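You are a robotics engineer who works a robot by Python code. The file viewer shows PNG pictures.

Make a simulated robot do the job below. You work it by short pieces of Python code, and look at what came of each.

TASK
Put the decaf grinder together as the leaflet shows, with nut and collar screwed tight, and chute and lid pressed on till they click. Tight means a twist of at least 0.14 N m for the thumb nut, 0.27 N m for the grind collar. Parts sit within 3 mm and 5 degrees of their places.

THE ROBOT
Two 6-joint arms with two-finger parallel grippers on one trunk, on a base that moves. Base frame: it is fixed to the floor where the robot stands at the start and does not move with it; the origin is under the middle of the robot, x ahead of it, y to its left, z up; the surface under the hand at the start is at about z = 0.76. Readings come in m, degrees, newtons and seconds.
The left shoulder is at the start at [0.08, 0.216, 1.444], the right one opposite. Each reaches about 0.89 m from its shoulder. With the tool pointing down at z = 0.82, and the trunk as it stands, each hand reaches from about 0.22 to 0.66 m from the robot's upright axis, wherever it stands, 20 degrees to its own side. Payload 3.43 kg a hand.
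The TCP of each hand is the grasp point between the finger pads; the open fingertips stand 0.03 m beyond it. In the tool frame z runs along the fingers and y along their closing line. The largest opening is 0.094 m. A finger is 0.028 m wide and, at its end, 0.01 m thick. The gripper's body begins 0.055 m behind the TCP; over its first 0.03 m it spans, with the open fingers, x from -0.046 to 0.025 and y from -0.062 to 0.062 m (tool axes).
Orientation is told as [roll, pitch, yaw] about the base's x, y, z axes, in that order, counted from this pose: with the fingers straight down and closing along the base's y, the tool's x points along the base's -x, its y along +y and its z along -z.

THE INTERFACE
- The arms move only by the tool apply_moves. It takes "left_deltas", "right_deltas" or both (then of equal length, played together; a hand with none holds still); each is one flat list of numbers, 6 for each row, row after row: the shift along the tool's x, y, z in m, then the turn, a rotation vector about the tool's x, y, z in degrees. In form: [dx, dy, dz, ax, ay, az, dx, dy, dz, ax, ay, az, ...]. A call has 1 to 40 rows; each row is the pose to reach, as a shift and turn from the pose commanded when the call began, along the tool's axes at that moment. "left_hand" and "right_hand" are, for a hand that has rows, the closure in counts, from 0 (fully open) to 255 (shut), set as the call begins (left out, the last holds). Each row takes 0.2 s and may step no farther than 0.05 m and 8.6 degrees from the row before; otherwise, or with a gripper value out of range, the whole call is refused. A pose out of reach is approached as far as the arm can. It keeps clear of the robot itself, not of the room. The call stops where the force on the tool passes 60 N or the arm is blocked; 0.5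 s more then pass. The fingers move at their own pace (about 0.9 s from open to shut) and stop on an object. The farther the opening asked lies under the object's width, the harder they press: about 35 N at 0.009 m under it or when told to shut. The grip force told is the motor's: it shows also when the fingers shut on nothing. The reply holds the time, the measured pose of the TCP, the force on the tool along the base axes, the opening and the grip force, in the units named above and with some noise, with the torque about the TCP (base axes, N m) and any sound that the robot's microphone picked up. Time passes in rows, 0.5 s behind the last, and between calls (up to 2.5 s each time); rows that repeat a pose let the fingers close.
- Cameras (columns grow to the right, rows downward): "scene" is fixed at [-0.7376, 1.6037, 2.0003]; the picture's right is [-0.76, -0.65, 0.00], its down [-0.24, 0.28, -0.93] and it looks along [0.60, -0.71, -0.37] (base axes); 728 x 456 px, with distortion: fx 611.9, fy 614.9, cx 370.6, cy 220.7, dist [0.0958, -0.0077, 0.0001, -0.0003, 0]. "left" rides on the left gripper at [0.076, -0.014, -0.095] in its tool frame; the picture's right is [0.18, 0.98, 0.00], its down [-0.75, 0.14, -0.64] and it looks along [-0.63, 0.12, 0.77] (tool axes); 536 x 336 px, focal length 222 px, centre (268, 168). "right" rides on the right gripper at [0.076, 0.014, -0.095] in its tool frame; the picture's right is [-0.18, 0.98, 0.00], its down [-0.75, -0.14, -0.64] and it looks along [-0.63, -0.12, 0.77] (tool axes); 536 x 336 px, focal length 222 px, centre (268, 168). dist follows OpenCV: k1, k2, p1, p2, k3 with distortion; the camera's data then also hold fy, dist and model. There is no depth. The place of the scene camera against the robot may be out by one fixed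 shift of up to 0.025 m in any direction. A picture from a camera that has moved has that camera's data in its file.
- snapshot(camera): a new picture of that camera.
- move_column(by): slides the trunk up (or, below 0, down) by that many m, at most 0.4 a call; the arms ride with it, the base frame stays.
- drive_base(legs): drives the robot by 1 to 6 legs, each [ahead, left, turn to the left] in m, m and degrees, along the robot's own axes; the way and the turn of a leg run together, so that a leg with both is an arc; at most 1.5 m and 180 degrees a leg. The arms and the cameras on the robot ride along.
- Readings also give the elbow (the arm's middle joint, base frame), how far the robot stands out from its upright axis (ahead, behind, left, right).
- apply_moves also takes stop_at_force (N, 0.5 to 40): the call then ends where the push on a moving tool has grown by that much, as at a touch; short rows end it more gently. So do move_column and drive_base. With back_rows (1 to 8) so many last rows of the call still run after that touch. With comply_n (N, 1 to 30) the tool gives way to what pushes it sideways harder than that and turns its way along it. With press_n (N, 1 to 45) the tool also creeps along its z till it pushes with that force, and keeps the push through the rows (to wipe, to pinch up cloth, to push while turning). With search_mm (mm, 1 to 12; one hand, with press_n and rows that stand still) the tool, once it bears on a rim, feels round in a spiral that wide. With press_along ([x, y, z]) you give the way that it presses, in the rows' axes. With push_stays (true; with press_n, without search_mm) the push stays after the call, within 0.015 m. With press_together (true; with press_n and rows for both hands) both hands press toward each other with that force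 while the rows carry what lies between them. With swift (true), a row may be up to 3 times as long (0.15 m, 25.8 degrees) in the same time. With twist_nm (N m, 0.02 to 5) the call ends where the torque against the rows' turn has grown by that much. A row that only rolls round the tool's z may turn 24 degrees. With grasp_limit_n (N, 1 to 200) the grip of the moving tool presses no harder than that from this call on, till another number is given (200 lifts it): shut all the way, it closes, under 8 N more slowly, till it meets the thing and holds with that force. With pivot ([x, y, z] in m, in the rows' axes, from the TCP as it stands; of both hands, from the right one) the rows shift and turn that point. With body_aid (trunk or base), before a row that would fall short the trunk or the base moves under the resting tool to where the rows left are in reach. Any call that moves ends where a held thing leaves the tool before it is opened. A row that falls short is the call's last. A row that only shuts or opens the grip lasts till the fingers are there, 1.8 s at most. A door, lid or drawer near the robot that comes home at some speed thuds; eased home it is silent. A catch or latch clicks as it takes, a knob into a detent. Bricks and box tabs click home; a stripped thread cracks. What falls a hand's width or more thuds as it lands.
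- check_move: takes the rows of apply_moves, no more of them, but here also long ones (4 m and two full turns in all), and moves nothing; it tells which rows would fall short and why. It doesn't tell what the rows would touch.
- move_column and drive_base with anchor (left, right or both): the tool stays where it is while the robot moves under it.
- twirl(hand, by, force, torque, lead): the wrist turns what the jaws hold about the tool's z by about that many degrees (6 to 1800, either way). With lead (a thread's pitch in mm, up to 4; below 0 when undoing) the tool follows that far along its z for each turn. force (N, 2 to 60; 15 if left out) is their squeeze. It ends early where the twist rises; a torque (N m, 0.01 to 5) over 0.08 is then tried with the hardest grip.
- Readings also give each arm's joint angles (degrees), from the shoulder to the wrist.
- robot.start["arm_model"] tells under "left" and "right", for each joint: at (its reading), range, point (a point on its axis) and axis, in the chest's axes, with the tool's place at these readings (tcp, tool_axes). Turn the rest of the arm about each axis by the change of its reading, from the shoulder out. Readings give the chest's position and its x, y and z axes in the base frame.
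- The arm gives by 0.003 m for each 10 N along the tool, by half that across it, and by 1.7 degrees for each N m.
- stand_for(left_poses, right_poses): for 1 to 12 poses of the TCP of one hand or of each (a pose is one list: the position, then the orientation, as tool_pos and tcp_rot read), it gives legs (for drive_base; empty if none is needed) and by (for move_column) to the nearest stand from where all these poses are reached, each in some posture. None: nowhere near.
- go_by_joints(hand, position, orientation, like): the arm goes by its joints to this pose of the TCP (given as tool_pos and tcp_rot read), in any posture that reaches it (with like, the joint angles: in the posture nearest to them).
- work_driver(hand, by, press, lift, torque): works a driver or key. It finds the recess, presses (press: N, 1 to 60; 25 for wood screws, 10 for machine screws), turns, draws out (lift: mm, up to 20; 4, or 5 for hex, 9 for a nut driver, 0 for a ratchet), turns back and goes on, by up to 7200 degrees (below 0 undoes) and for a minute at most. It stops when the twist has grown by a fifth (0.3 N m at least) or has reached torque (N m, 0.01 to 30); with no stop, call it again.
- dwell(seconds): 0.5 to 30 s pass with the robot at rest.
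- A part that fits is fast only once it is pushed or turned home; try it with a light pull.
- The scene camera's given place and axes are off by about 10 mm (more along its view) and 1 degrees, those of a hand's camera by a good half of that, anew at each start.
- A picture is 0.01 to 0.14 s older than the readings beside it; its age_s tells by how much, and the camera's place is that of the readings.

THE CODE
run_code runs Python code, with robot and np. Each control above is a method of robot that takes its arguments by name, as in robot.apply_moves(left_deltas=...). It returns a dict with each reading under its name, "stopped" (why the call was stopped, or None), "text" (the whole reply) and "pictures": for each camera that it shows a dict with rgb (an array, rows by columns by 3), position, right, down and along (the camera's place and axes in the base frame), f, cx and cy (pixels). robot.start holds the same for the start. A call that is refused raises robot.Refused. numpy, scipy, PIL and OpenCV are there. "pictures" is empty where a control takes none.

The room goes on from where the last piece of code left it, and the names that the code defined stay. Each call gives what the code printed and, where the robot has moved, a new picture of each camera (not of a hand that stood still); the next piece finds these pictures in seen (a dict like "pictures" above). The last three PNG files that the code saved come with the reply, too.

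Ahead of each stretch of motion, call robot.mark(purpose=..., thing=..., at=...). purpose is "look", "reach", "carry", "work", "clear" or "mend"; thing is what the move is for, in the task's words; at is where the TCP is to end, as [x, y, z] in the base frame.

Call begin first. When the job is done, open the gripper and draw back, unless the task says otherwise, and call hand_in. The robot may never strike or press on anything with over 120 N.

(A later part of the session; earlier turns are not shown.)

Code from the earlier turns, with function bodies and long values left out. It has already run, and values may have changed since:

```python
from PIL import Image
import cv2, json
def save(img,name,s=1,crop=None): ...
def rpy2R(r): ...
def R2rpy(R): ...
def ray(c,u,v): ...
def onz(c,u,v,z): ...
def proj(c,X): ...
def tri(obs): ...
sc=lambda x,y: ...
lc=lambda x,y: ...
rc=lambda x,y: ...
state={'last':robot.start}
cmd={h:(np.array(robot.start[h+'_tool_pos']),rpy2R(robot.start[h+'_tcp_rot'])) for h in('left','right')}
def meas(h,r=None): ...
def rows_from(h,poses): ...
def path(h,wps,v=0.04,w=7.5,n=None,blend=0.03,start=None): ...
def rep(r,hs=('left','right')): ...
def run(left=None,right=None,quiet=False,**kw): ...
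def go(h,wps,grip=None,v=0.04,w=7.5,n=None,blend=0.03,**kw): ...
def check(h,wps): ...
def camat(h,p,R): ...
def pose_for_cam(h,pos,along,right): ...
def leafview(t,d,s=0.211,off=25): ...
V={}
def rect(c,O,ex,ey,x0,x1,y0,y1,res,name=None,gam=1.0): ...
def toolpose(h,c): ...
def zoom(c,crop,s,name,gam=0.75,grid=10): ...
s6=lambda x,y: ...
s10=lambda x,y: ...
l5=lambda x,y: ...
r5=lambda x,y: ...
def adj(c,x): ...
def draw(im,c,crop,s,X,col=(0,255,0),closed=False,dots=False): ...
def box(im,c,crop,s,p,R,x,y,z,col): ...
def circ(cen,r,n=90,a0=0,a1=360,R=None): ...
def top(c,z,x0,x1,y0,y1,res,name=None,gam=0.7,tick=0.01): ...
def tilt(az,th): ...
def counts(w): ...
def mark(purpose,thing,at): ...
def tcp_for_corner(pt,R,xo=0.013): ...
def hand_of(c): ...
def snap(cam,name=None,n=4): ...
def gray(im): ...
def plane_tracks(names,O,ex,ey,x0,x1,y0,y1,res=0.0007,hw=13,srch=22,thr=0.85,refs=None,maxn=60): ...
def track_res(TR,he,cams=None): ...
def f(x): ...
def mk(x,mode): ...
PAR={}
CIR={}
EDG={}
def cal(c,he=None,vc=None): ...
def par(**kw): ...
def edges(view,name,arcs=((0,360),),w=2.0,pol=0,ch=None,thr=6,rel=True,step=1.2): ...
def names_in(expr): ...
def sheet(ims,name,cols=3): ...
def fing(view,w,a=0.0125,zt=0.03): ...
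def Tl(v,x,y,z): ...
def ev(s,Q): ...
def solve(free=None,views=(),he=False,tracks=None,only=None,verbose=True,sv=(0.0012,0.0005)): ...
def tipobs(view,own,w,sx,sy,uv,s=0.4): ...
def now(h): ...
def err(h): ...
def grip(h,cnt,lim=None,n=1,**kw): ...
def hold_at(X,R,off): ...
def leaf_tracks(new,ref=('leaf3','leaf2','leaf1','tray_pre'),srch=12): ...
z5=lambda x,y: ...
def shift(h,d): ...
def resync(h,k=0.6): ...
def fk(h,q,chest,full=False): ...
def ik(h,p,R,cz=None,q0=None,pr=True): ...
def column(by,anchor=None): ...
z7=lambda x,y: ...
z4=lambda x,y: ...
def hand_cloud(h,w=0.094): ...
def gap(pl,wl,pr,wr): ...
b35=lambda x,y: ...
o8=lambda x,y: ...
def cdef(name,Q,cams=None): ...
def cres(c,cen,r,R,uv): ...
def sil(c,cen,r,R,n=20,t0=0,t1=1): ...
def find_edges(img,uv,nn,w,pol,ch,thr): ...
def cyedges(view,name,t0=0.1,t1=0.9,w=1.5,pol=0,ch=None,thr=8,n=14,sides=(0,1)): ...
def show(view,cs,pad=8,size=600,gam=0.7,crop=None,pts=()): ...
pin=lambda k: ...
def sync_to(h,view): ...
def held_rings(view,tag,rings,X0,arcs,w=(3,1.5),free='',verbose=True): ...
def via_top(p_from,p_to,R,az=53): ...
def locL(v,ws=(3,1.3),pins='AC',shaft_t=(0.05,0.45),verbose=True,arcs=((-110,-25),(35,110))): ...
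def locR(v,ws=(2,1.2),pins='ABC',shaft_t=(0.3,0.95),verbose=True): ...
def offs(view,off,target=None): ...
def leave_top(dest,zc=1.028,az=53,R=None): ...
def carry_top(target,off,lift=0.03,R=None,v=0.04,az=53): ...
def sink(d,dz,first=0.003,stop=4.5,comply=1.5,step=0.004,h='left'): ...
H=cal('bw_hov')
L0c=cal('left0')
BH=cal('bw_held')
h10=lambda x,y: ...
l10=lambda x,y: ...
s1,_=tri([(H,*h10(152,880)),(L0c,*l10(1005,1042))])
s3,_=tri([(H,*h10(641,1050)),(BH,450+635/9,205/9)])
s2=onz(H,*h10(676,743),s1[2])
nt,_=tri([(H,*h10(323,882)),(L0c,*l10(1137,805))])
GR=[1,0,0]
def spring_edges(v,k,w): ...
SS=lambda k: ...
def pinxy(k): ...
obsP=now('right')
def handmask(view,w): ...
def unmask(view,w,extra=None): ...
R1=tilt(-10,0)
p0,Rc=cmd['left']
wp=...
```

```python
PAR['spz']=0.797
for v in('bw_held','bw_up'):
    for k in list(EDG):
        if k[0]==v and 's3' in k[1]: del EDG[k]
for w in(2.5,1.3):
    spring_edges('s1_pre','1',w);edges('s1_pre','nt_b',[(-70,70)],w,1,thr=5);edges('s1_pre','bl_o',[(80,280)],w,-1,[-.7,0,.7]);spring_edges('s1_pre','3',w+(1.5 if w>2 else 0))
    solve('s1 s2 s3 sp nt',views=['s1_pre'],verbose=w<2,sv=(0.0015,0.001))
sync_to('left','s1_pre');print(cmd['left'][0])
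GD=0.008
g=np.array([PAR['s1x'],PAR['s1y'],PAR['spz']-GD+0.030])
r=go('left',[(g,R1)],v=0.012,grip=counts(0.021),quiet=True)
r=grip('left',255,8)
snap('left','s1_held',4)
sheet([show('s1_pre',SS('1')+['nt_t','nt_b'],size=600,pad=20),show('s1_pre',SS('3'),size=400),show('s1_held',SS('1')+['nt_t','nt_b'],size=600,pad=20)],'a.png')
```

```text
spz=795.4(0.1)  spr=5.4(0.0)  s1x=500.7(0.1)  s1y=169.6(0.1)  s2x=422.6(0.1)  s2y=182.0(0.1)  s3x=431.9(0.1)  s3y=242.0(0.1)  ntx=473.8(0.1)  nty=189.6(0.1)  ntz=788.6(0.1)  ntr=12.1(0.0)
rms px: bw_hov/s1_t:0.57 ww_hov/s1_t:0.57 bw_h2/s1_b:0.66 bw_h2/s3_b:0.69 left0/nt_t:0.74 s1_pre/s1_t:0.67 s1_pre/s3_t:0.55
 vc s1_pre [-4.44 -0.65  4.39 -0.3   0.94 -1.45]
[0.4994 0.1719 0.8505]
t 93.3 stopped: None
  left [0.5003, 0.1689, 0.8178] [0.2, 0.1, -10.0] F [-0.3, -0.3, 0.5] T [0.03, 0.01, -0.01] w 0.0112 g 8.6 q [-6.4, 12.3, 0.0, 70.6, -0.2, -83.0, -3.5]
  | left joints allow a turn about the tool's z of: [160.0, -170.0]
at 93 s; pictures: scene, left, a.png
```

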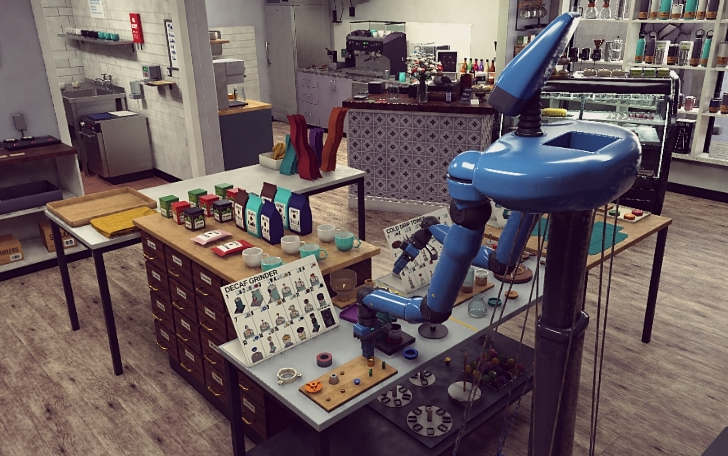

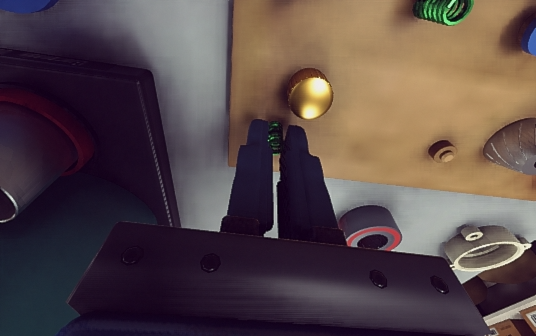

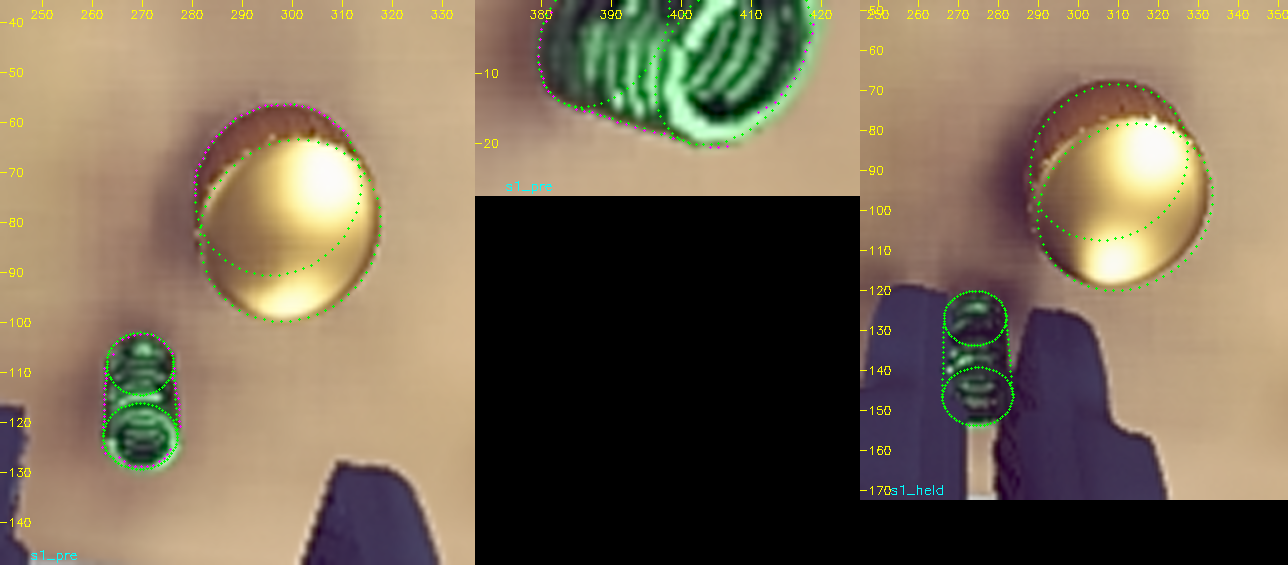

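```python
pg,Rg=now('left'); off=np.array([0,0.0003,pg[2]-0.7718]); off[0]=(Rg.T@(np.array([PAR['s1x'],PAR['s1y'],.7718])-pg))[0]; print(off)
resync('left',0.6);p0,Rc=cmd['left']
tgt=np.array([*pinxy(2),PAR['Gpz']+0.006]);hov=hold_at(tgt,R1,off)
wp=[(p0+[0,0,0.04],Rc),(np.array([0.52,0.135,0.955]),tilt(-10,3)),(np.array([0.545,0.07,1.02]),tilt(-10,6)),(np.array([0.556,0.0,1.02]),tilt(-10,2)),hov]
for a in wp: ik('left',*a)
mark('carry','spring 1',[*pinxy(2),0.972])
r=go('left',wp,v=0.04,blend=0.015)
snap('left','s1_hov',4);snap('right','s1_hovR',4)
def locL2(v,w_open,pins='ABC',ws=(3,1.3),verbose=True,shaft_t=None):
    for w in ws:
        edges(v,'rim_o',[(-125,-25),(25,125)],w,-1,thr=10); edges(v,'rim_i',[(-130,-70),(70,130)],w,1,thr=10)
        if shaft_t: cyedges(v,'cy_sh',*shaft_t,w,1,thr=15)
        for n in pins: cyedges(v,'cy_p'+n,0.15,0.6,min(w,2),1,thr=15,n=8)
        unmask(v,w_open)
        solve('zzz',views=[v],verbose=verbose and w==ws[-1],sv=(0.0015,0.001))
locL2('s1_hov',0.0112,pins='ABC',shaft_t=(0.3,0.8));locR('s1_hovR',shaft_t=(0.35,0.6),pins='AC')
X,d=offs('s1_hov',off,pinxy(2))
par(q1x=X[0],q1y=X[1],q1z=X[2],q1a=(0,0.03),q1b=(0,0.03))
def spring_model(t):
    CIR.update({'cy_'+t:('%sx,%sy,%sz,spr,%sz+0.0245,%sa,%sb'%((t,)*6),),t+'_b':('%sx,%sy,%sz,spr'%(t,t,t),),t+'_t':('%sx+0.0245*%sa,%sy+0.0245*%sb,%sz+0.0245,spr'%((t,)*5),)})
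    return ['cy_'+t,t+'_b',t+'_t']
Q=spring_model('q1')
sheet([show('s1_hov',Q+['cy_pC','rim_o','rim_i','cy_sh'],size=800),show('s1_hovR',Q+['cy_pC'],size=800,crop=(450,60,520,150))],'a.png')
```

```text
[0.0003 0.0003 0.0462]
left [0.501 0.169 0.858] cz 1.4436 q [ -6.  11.  80.  -0. -91.  -4.] miss 0.0 elbow [0.19 0.2  1.1 ]
left [0.52  0.135 0.955] cz 1.4436 q [ -10.   14.   93.   -0. -104.    0.] miss 0.0 elbow [0.2  0.19 1.1 ]
left [0.545 0.07  1.02 ] cz 1.4436 q [ -18.   21.   95.   -1. -110.    7.] miss 0.0 elbow [0.24 0.17 1.12]
left [0.556 0.    1.02 ] cz 1.4436 q [ -25.   29.   83.   -1. -109.   14.] miss 0.0 elbow [0.27 0.13 1.14]
left [ 0.566 -0.027  1.014] cz 1.4436 q [ -27.   33.   74.    0. -107.   17.] miss 0.0 elbow [0.29 0.11 1.16]
t 96.0 stopped: None
  left [0.5649, -0.0275, 1.0132] [0.4, -0.2, -9.9] F [0.4, 0.3, 0.0] T [-0.01, 0.02, 0.03] w 0.0112 g 7.3 q [-26.9, 32.8, 0.0, 74.4, -0.4, -107.0, 16.9]
  | left joints allow a turn about the tool's z of: [180.0, -150.0]

rms px: 
 vc s1_hov [ 0.74 -1.7  -1.21  1.93  0.15  1.02]

rms px: 
 vc s1_hovR [ 0.11 -0.58 -0.14  0.06  0.09 -0.23]
  part at [565.6 -27.1 967.5] shift [0.49 0.72]
at 96 s; pictures: scene, left, a.png
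```

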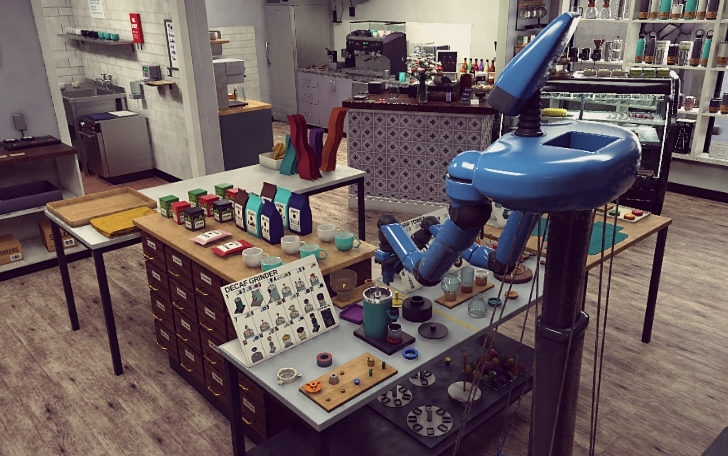

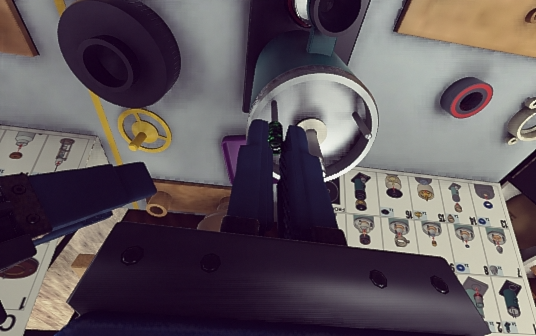

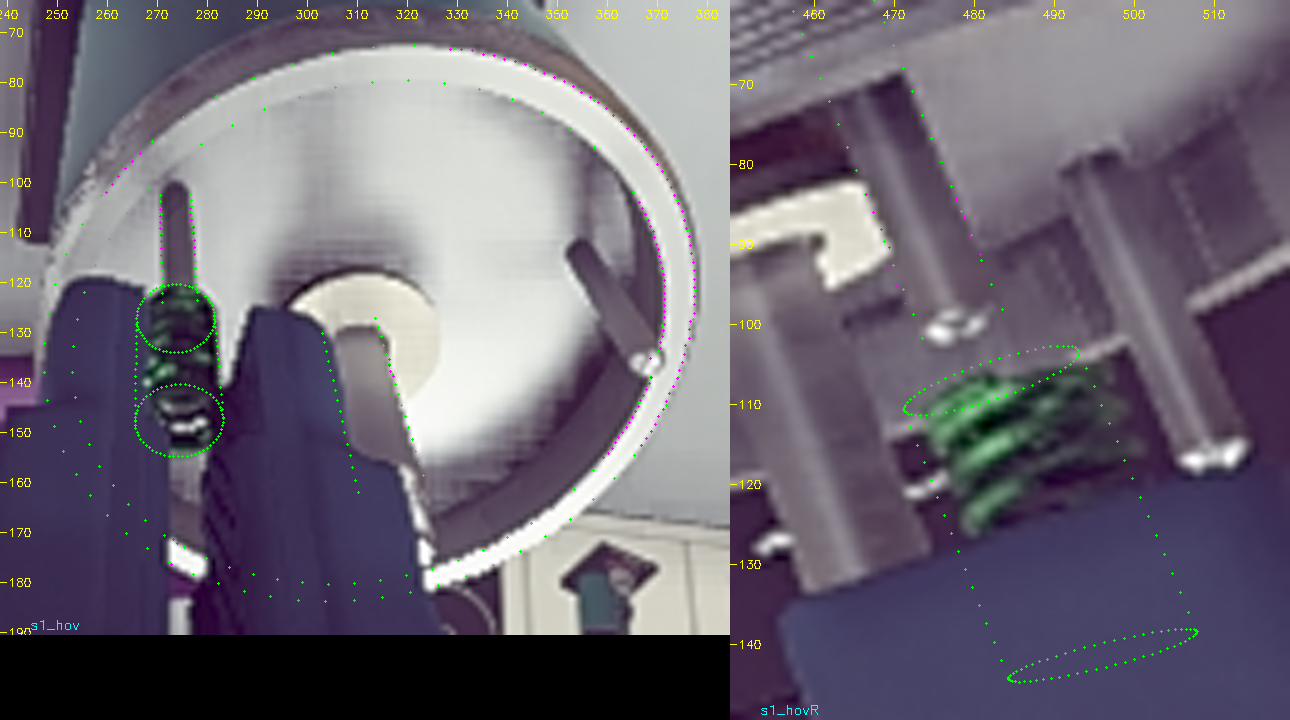

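```python
GN=[-.7,.7,-.2]
def green_pts(v,crop,thr=6):
    x0,y0,x1,y1=crop;I=V[v]['rgb'][y0:y1,x0:x1];g=I[...,1]-0.5*(I[...,0]+I[...,2]);return g
g=green_pts('s1_hovR',(465,95,510,135));Image.fromarray(np.clip(cv2.resize(g,None,fx=14,fy=14,interpolation=cv2.INTER_CUBIC)*6+140,0,255).astype(np.uint8)).save('b.png')
z8=lambda x,y:(450+(x-730)/8-.5,60+y/8-.5)
EDG[('s1_hovR','cy_q1')]=np.array([z8(*q) for q in[(925,410),(942,462),(962,520),(1112,370),(1128,408),(1143,450)]])
EDG[('s1_hovR','q1_b')]=np.array([z8(*q) for q in[(955,385),(995,372),(1060,365)]])
cyedges('s1_hov','cy_q1',0.0,0.25,1.5,1,n=6);edges('s1_hov','q1_b',[(-70,70)],1.5,1);edges('s1_hov','q1_t',[(150,220)],2,1)
solve('q1')
d=pinxy(2)-np.array([PAR['q1x'],PAR['q1y']]);print(d*1e3)
sheet([show('s1_hov',Q+['cy_pC'],size=700),show('s1_hovR',Q+['cy_pC'],size=700,crop=(450,60,520,150))],'a.png')
```

```text
q1x=564.9(0.1)  q1y=-26.8(0.1)  q1z=968.9(0.1)  q1a=-51.1(4.9)  q1b=14.3(10.1)
rms px: s1_hovR/cy_q1:0.70 s1_hovR/q1_b:0.81
[1.2181 0.4563]
at 96 s; pictures: b.png, a.png
```

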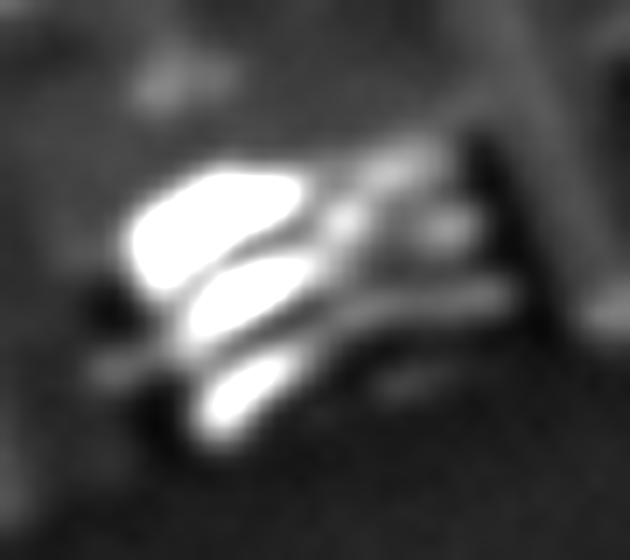

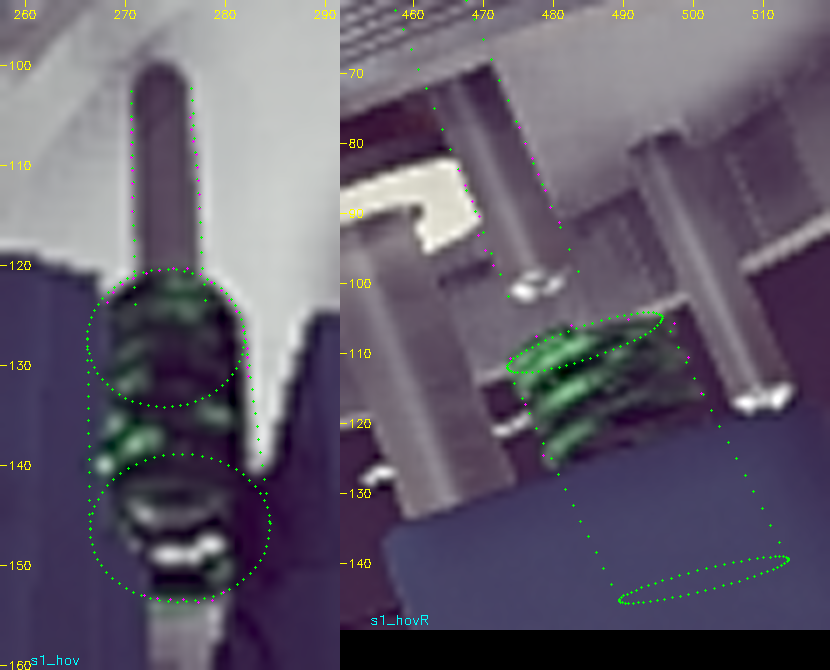

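```python
r=sink(d+[0.0002,0],0.9285-PAR['q1z'],first=0.004,stop=3.5,comply=1.2)
snap('left','s1_dn',3);snap('right','s1_dnR',3)
sheet([zoom(V['s1_dn'],(220,70,400,220),4,None,0.7),zoom(V['s1_dnR'],(420,30,536,150),6,None,0.7)],'a.png')
```

```text
t 98.7 stopped: None
  left [0.5658, -0.0276, 0.9715] [0.2, -0.4, -9.9] F [0.3, -0.1, 0.8] T [0.01, 0.03, 0.0] w 0.0112 g 7.7 q [-26.7, 32.0, 0.0, 68.5, -0.4, -100.3, 16.8]
  | left joints allow a turn about the tool's z of: [180.0, -150.0]
at 99 s; pictures: scene, left, a.png
```

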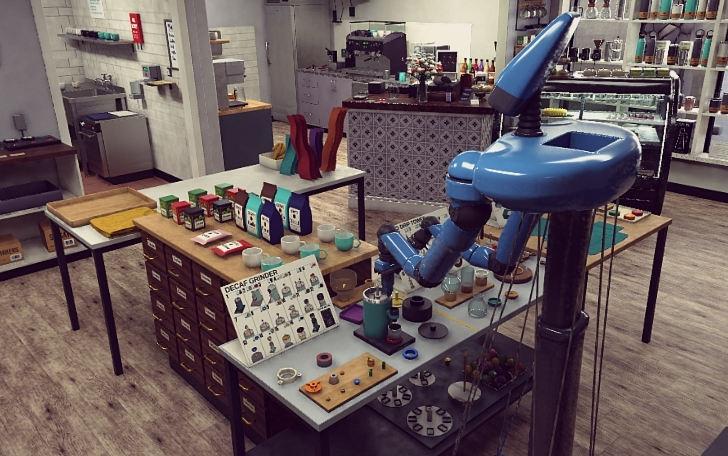

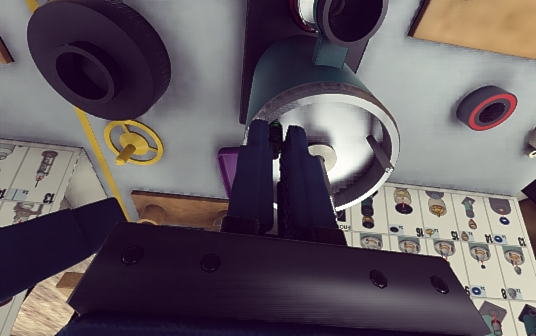

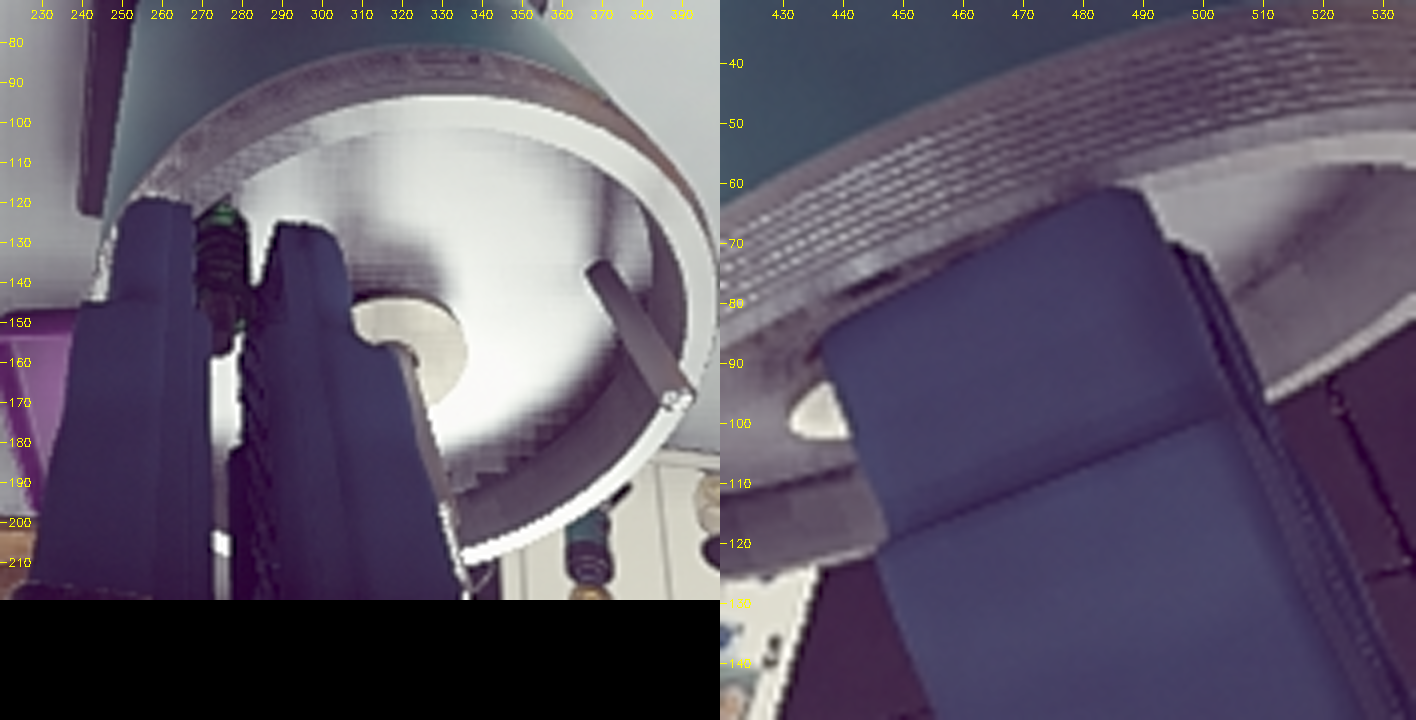

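```python
mark('clear','spring 1',cmd['left'][0]+[0,0,0.035])
r=grip('left',counts(0.020),quiet=True)
R2=tilt(25,0)
mark('reach','spring 2',[PAR['s2x'],PAR['s2y'],0.818])
p0,Rc=cmd['left']
wp=[(np.array([p0[0],p0[1],1.008]),Rc),(np.array([0.535,0.01,1.005]),tilt(-8,2)),(np.array([0.48,0.12,0.935]),tilt(12,2)),(np.array([PAR['s2x'],PAR['s2y'],0.848]),R2)]
for a in wp[1:]: ik('left',*a)
r=go('left',wp,v=0.035,blend=0.012)
snap('left','s2_pre',4);snap('right','s1_doneR',4)
PAR['spz']=0.7965
def loc_spring(v,k,extra=()):
    for w in(3,1.3):
        spring_edges(v,k,w); EDG.pop((v,'s%s_t'%k),None)
        for f in extra: f(v,w)
        unmask(v,state['last']['left_grip_width'])
        solve(['s%sx'%k,'s%sy'%k],views=[v],verbose=w<2,sv=(0.0015,0.001))
e_nut=lambda v,w:edges(v,'nt_b',[(-70,70)],w,1,thr=5)
e_blue=lambda v,w:edges(v,'bl_o',[(80,280)],w,-1,[-.7,0,.7])
loc_spring('s2_pre','2',[e_nut,e_blue])
sheet([show('s2_pre',SS('2')+['nt_t','nt_b'],size=700,pad=20),zoom(V['s1_doneR'],(400,40,536,160),6,None,0.7)],'a.png')
```

```text
left [0.535 0.01  1.005] cz 1.4435 q [ -25.   24.   87.   -1. -109.   16.] miss 0.0 elbow [0.25 0.14 1.13]
left [0.48  0.12  0.935] cz 1.4435 q [ -14.    8.   97.   -1. -104.   26.] miss 0.0 elbow [0.17 0.19 1.09]
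left [0.423 0.182 0.848] cz 1.4435 q [ -6.  -2.  93.   0. -92.  31.] miss 0.0 elbow [0.11 0.21 1.08]
t 102.4 stopped: None
  left [0.4195, 0.1824, 0.849] [0.0, 0.1, 24.8] F [-0.1, -0.4, -0.1] T [-0.01, 0.03, 0.03] w 0.0199 g 0.1 q [-5.6, -2.3, 0.0, 94.2, 0.0, -91.9, 30.4]
  | left joints allow a turn about the tool's z of: [200.0, -140.0]
s2x=423.0(0.1)  s2y=181.4(0.1)
rms px: 
 vc s2_pre [ 1.49 -0.21 -2.72  0.76  1.57 -1.89]
at 102 s; pictures: scene, left, a.png
```

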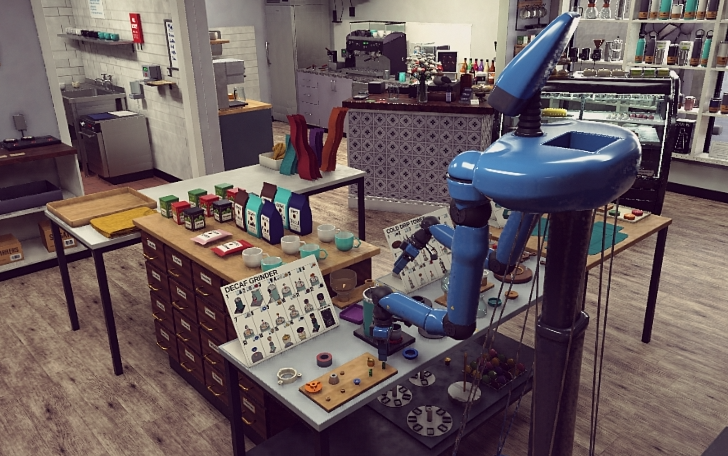

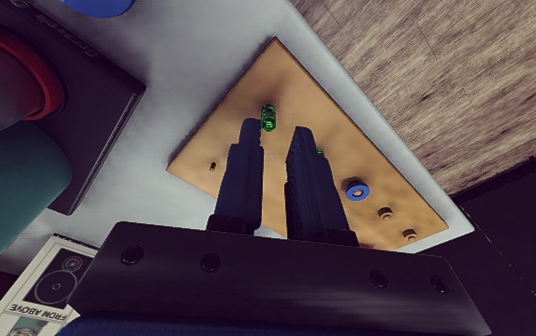

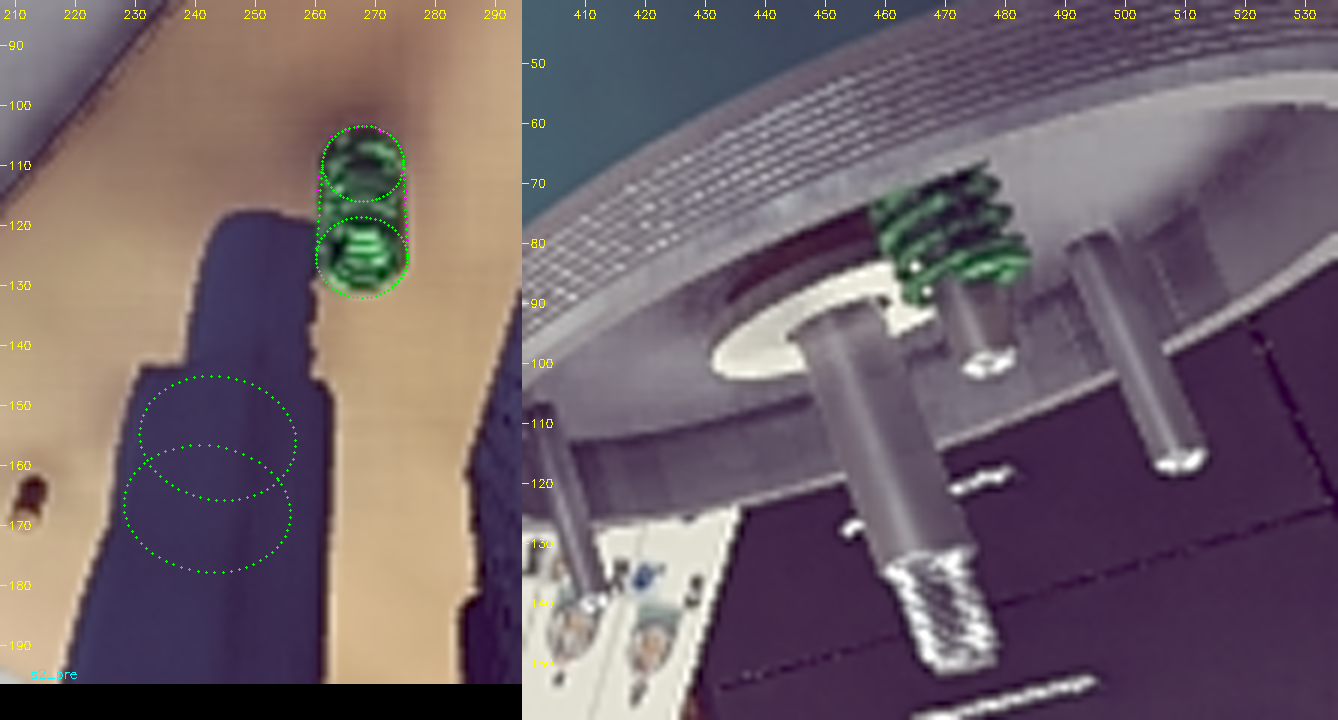

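```python
def pick_spring(k,view,Rk):
    sync_to('left',view)
    g=np.array([PAR['s%sx'%k],PAR['s%sy'%k],0.818])
    go('left',[(g,Rk)],v=0.012,quiet=True)
    r=grip('left',255,8)
    pg,Rg=now('left'); off=Rg.T@(np.array([g[0],g[1],.7722])-pg); off[1]=0.0003; print(off)
    return r,off
r,off=pick_spring('2','s2_pre',R2)
if 0.009<r['left_grip_width']<0.013:
    resync('left',0.6);p0,Rc=cmd['left']
    hov=hold_at([*pinxy(0),PAR['Gpz']+0.006],R2,off)
    wp=[(p0+[0,0,0.04],Rc),(np.array([0.51,0.155,0.945]),tilt(25,2)),(np.array([0.60,0.10,1.018]),tilt(25,0)),(np.array([0.634,0.05,1.017]),R2),hov]
    mark('carry','spring 2',[*pinxy(0),0.972])
    r=go('left',wp,v=0.04,blend=0.015)
    snap('left','s2_hov',4);snap('right','s2_hovR',4)
    locL2('s2_hov',0.0112,pins='AB',shaft_t=(0.3,0.8));locR('s2_hovR',shaft_t=(0.35,0.9),pins='AB')
    X,d=offs('s2_hov',off,pinxy(0))
    par(q2x=X[0],q2y=X[1],q2z=X[2],q2a=(0,0.02),q2b=(0,0.02));Q=spring_model('q2')
    sheet([show('s2_hov',Q+['cy_pA','rim_o','rim_i','cy_sh'],size=800),show('s2_hovR',Q+['cy_pA'],size=800,crop=(385,105,455,185))],'a.png')
```

```text
t 104.8 stopped: None
  left [0.4245, 0.1796, 0.8205] [0.1, 0.1, 24.8] F [0.8, -0.1, 1.0] T [-0.01, -0.02, 0.07] w 0.0103 g 14.1 q [-6.0, -0.9, 0.0, 87.3, 0.0, -86.6, 30.8]
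  | left joints allow a turn about the tool's z of: [200.0, -140.0]
[-0.0007  0.0003  0.0466]
t 107.7 stopped: None
  left [0.6332, 0.0008, 1.0166] [0.0, 0.0, 25.2] F [0.3, -0.3, -0.3] T [0.0, 0.0, -0.03] w 0.0103 g 14.3 q [-21.3, 42.8, 0.0, 56.9, -0.1, -99.7, 46.5]
  | left joints allow a turn about the tool's z of: [210.0, -120.0]

rms px: 
 vc s2_hov [-0.23 -0.91  0.41  0.61 -0.24  0.08]

rms px: s2_hovR/rim_o:0.59
 vc s2_hovR [ 1.41  0.52 -0.29 -0.2  -0.14 -0.24]
  part at [633.8   1.5 970.4] shift [-2.2  -0.99]
at 108 s; pictures: scene, left, a.png
```

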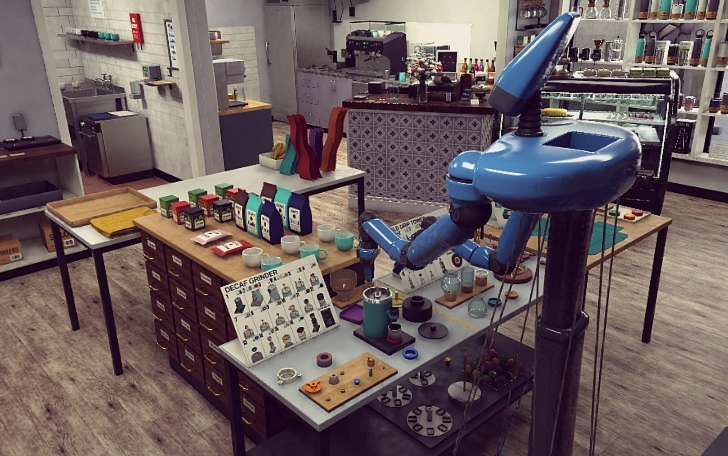

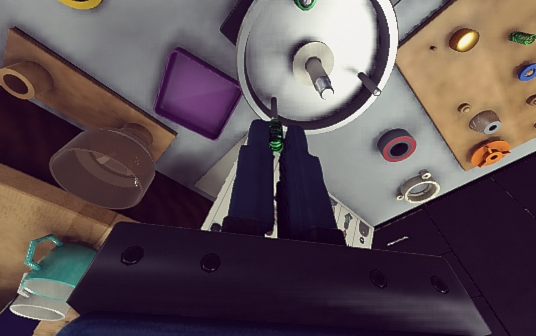

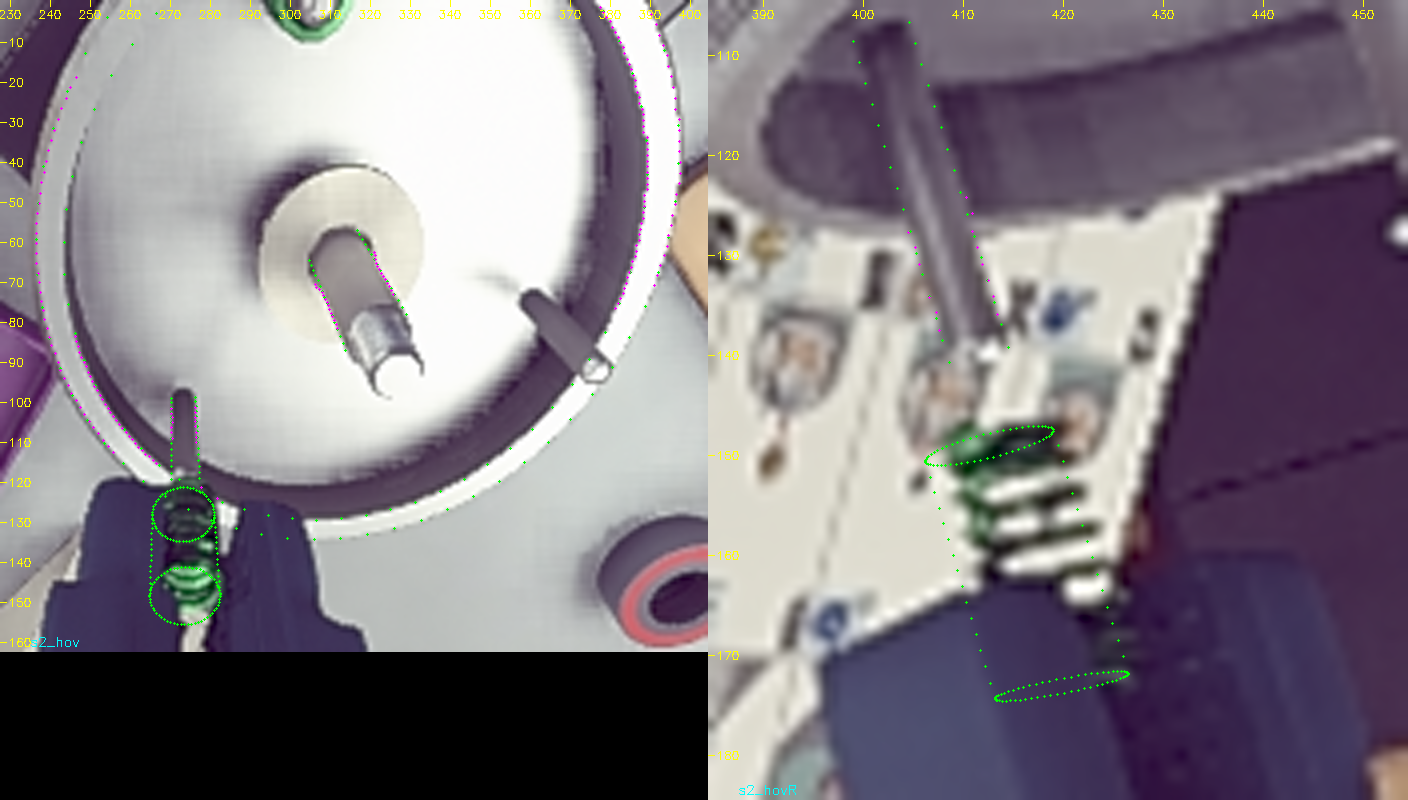

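```python
z10=lambda x,y:(385+(x-708)/10-.5,105+y/10-.5)
EDG[('s2_hovR','cy_q2')]=np.array([z10(*q) for q in[(943,470),(957,513),(972,553),(1068,447),(1086,490),(1099,527),(1112,562)]])
EDG[('s2_hovR','q2_b')]=np.array([z10(*q) for q in[(985,434),(1020,428),(1050,429)]])
edges('s2_hov','q2_t',[(150,215)],2,1);cyedges('s2_hov','cy_q2',0.0,0.25,1.5,1,n=6,sides=(0,1));unmask('s2_hov',0.0103) if False else None
solve('q2')
d=pinxy(0)-np.array([PAR['q2x'],PAR['q2y']]);print(d*1e3)
sheet([show('s2_hov',Q+['cy_pA'],size=700),show('s2_hovR',Q+['cy_pA'],size=700,crop=(385,105,455,185))],'a.png')
```

```text
q2x=632.4(0.3)  q2y=1.3(0.3)  q2z=971.0(0.2)  q2a=28.7(12.9)  q2b=17.9(12.9)
rms px: s2_hov/q2_t:1.21
[-0.7909 -0.8083]
at 108 s; pictures: a.png
```

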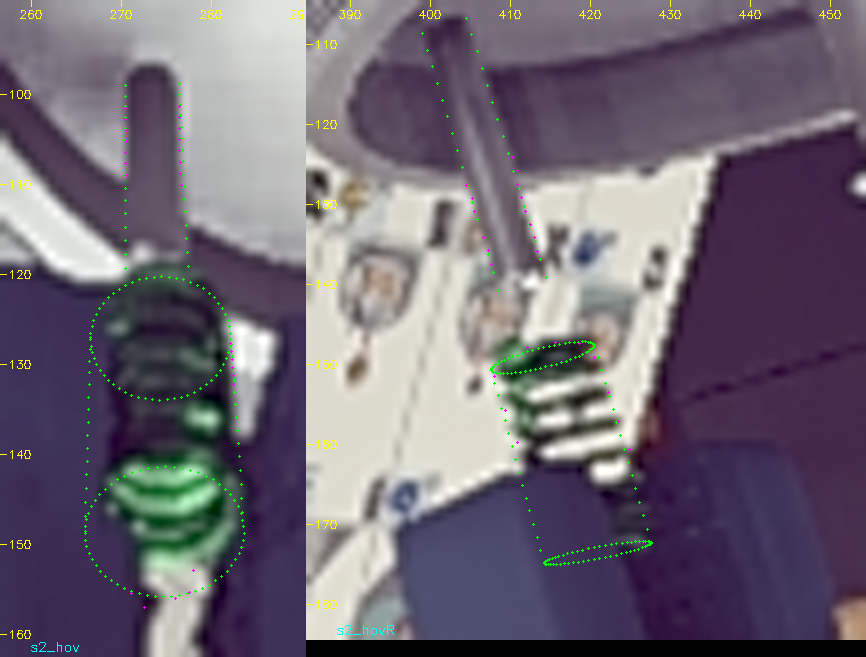

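```python
EDG[('s2_hov','q2_t')]=np.array([(273.,152.3),(277.,152.6)]);EDG[('s2_hov','q2_b')]=np.array([(272.5,119.3),(275.5,119.2)]);solve('q2')
d=pinxy(0)-np.array([PAR['q2x'],PAR['q2y']]);print(d*1e3)
r=sink(d,0.9285-PAR['q2z'],first=0.004,stop=3.5,comply=1.2)
snap('left','s2_dn',3);snap('right','s2_dnR',3)
sheet([zoom(V['s2_dn'],(220,30,400,180),4,None,0.7),zoom(V['s2_dnR'],(370,60,486,180),6,None,0.7)],'a.png')
```

```text
q2x=631.9(0.1)  q2y=0.7(0.1)  q2z=971.0(0.2)  q2a=-24.8(10.1)  q2b=-11.7(11.1)
rms px: 
[-0.2849 -0.1408]
t 110.6 stopped: None
  left [0.6325, 0.0006, 0.9734] [0.0, 0.1, 25.2] F [0.0, 0.4, 0.0] T [0.03, -0.01, 0.03] w 0.0103 g 14.4 q [-21.4, 42.8, 0.0, 49.3, 0.0, -92.1, 46.6]
  | left joints allow a turn about the tool's z of: [210.0, -120.0]
at 111 s; pictures: scene, left, a.png
```

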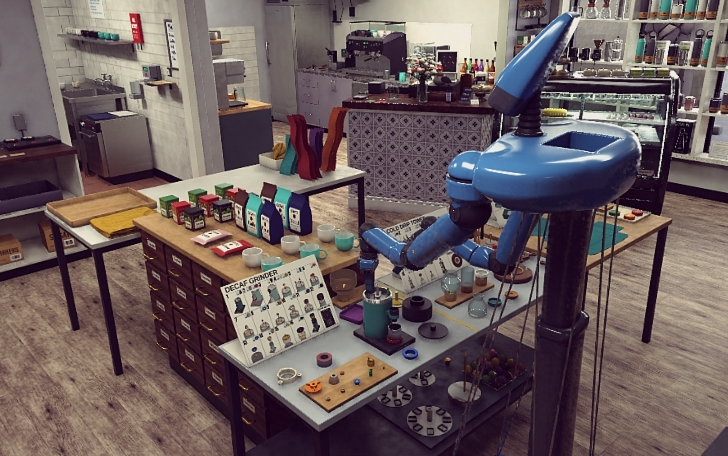

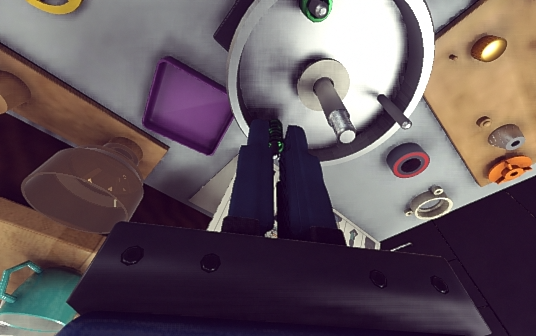

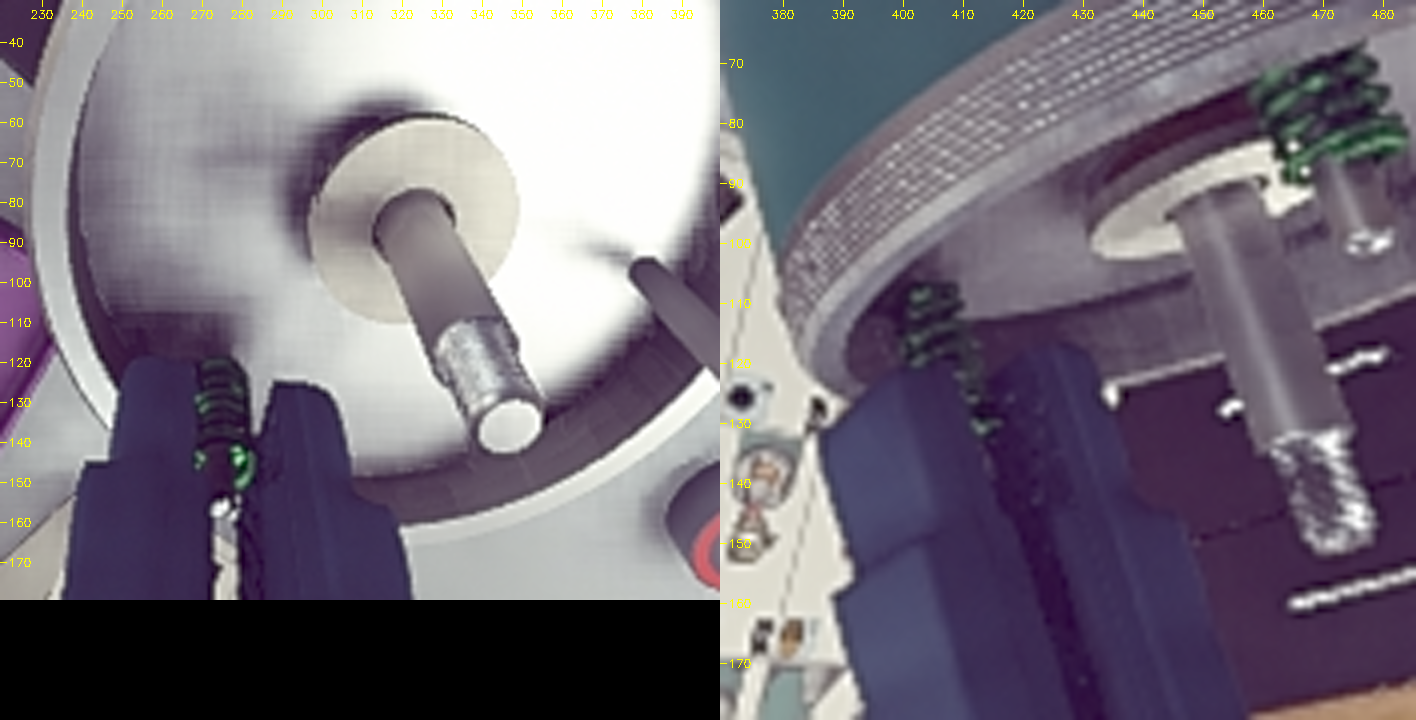

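```python
mark('clear','spring 2',cmd['left'][0]+[0,0,0.04])
r=grip('left',counts(0.020),quiet=True)
mark('reach','spring 3',[PAR['s3x'],PAR['s3y'],0.818])
p0,Rc=cmd['left']
wp=[(np.array([p0[0],p0[1],1.018]),Rc),(np.array([0.615,0.08,1.012]),R2),(np.array([0.515,0.175,0.935]),R2),(np.array([PAR['s3x']+0.002,PAR['s3y']-0.001,0.848]),R2)]
r=go('left',wp,v=0.038,blend=0.012)
snap('left','s3_pre',4)
loc_spring('s3_pre','3',[e_blue])
im=show('s3_pre',SS('3'),size=500,pad=20)
sheet([im],'a.png');print(cal('s3_pre')['tp'][0])
```

```text
t 114.4 stopped: None
  left [0.4355, 0.241, 0.8456] [-0.1, 0.1, 25.2] F [-0.2, 0.3, 0.1] T [0.02, -0.02, 0.01] w 0.0195 g 0.0 q [4.2, 0.1, 0.0, 90.8, 0.1, -90.9, 21.0]
  | left joints allow a turn about the tool's z of: [190.0, -150.0]
s3x=431.9(0.0)  s3y=241.8(0.1)
rms px: bw_h2/s3_b:0.75 s1_pre/s3_t:0.84
 vc s3_pre [0.85 0.13 0.6  0.21 0.75 0.24]
[0.4361 0.2421 0.8444]
at 114 s; pictures: scene, left, a.png
```

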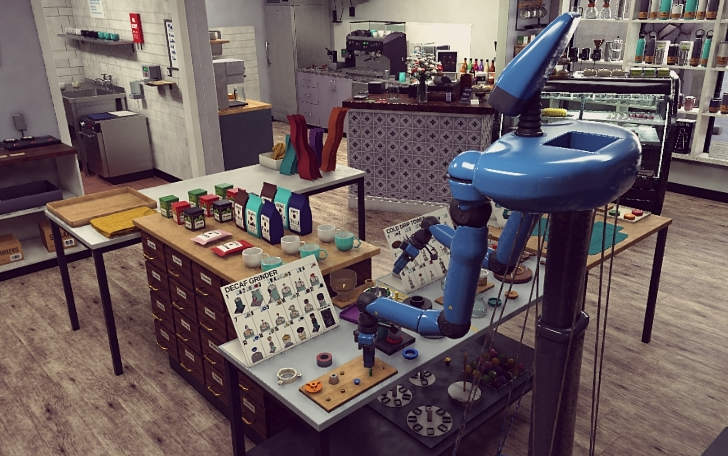

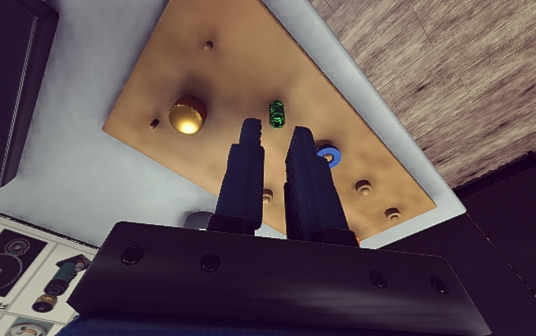

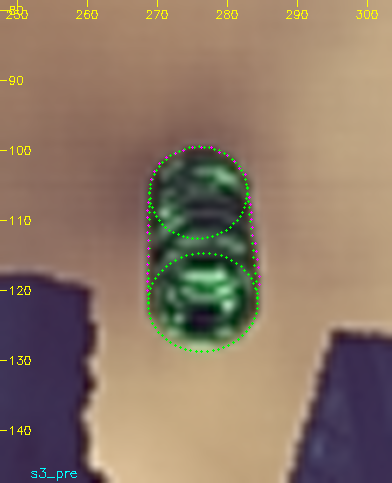

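```python
r,off=pick_spring('3','s3_pre',R2)
if 0.009<r['left_grip_width']<0.013:
    resync('left',0.6);p0,Rc=cmd['left']
    hov=hold_at([*pinxy(1),PAR['Gpz']+0.006],R2,off)
    wp=[(p0+[0,0,0.04],Rc),(np.array([0.50,0.185,0.935]),tilt(25,2)),(np.array([0.562,0.10,1.018]),tilt(25,2)),hov]
    mark('carry','spring 3',[*pinxy(1),0.972])
    r=go('left',wp,v=0.04,blend=0.015)
    snap('left','s3_hov',4);snap('right','s3_hovR',4)
    locL2('s3_hov',0.0112,pins='B',shaft_t=(0.3,0.8));locR('s3_hovR',shaft_t=(0.35,0.9),pins='B')
    X,d=offs('s3_hov',off,pinxy(1))
    par(q3x=X[0],q3y=X[1],q3z=X[2],q3a=(0,0.02),q3b=(0,0.02));Q=spring_model('q3')
    sheet([show('s3_hov',Q+['cy_pB'],size=800,crop=(245,90,305,170)),show('s3_hovR',Q+['cy_pB'],size=800,crop=(476,85,536,165),gam=0.55)],'a.png')
```

```text
t 116.7 stopped: None
  left [0.4315, 0.2409, 0.8182] [0.0, 0.2, 24.7] F [0.4, 0.3, 0.8] T [0.01, 0.01, 0.0] w 0.0105 g 15.4 q [4.1, 0.0, 0.0, 86.2, 0.0, -86.3, 20.6]
  | left joints allow a turn about the tool's z of: [190.0, -150.0]
[-0.0005  0.0003  0.0481]
t 119.4 stopped: None
  left [0.5726, 0.0429, 1.0173] [-0.1, 0.0, 25.2] F [-0.6, -0.5, 0.0] T [-0.01, 0.0, 0.04] w 0.0104 g 15.1 q [-19.3, 29.5, 0.0, 80.7, 0.1, -110.2, 44.5]
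  | left joints allow a turn about the tool's z of: [210.0, -120.0]

rms px: 
 vc s3_hov [ 0.45 -1.14 -0.54  0.83  0.35  0.26]

rms px: s3_hovR/rim_o:0.69
 vc s3_hovR [ 2.91  0.52 -0.21  0.22 -0.7  -0.9 ]
  part at [574.6  43.9 969.8] shift [ 0.91 -0.08]
at 119 s; pictures: scene, left, a.png
```

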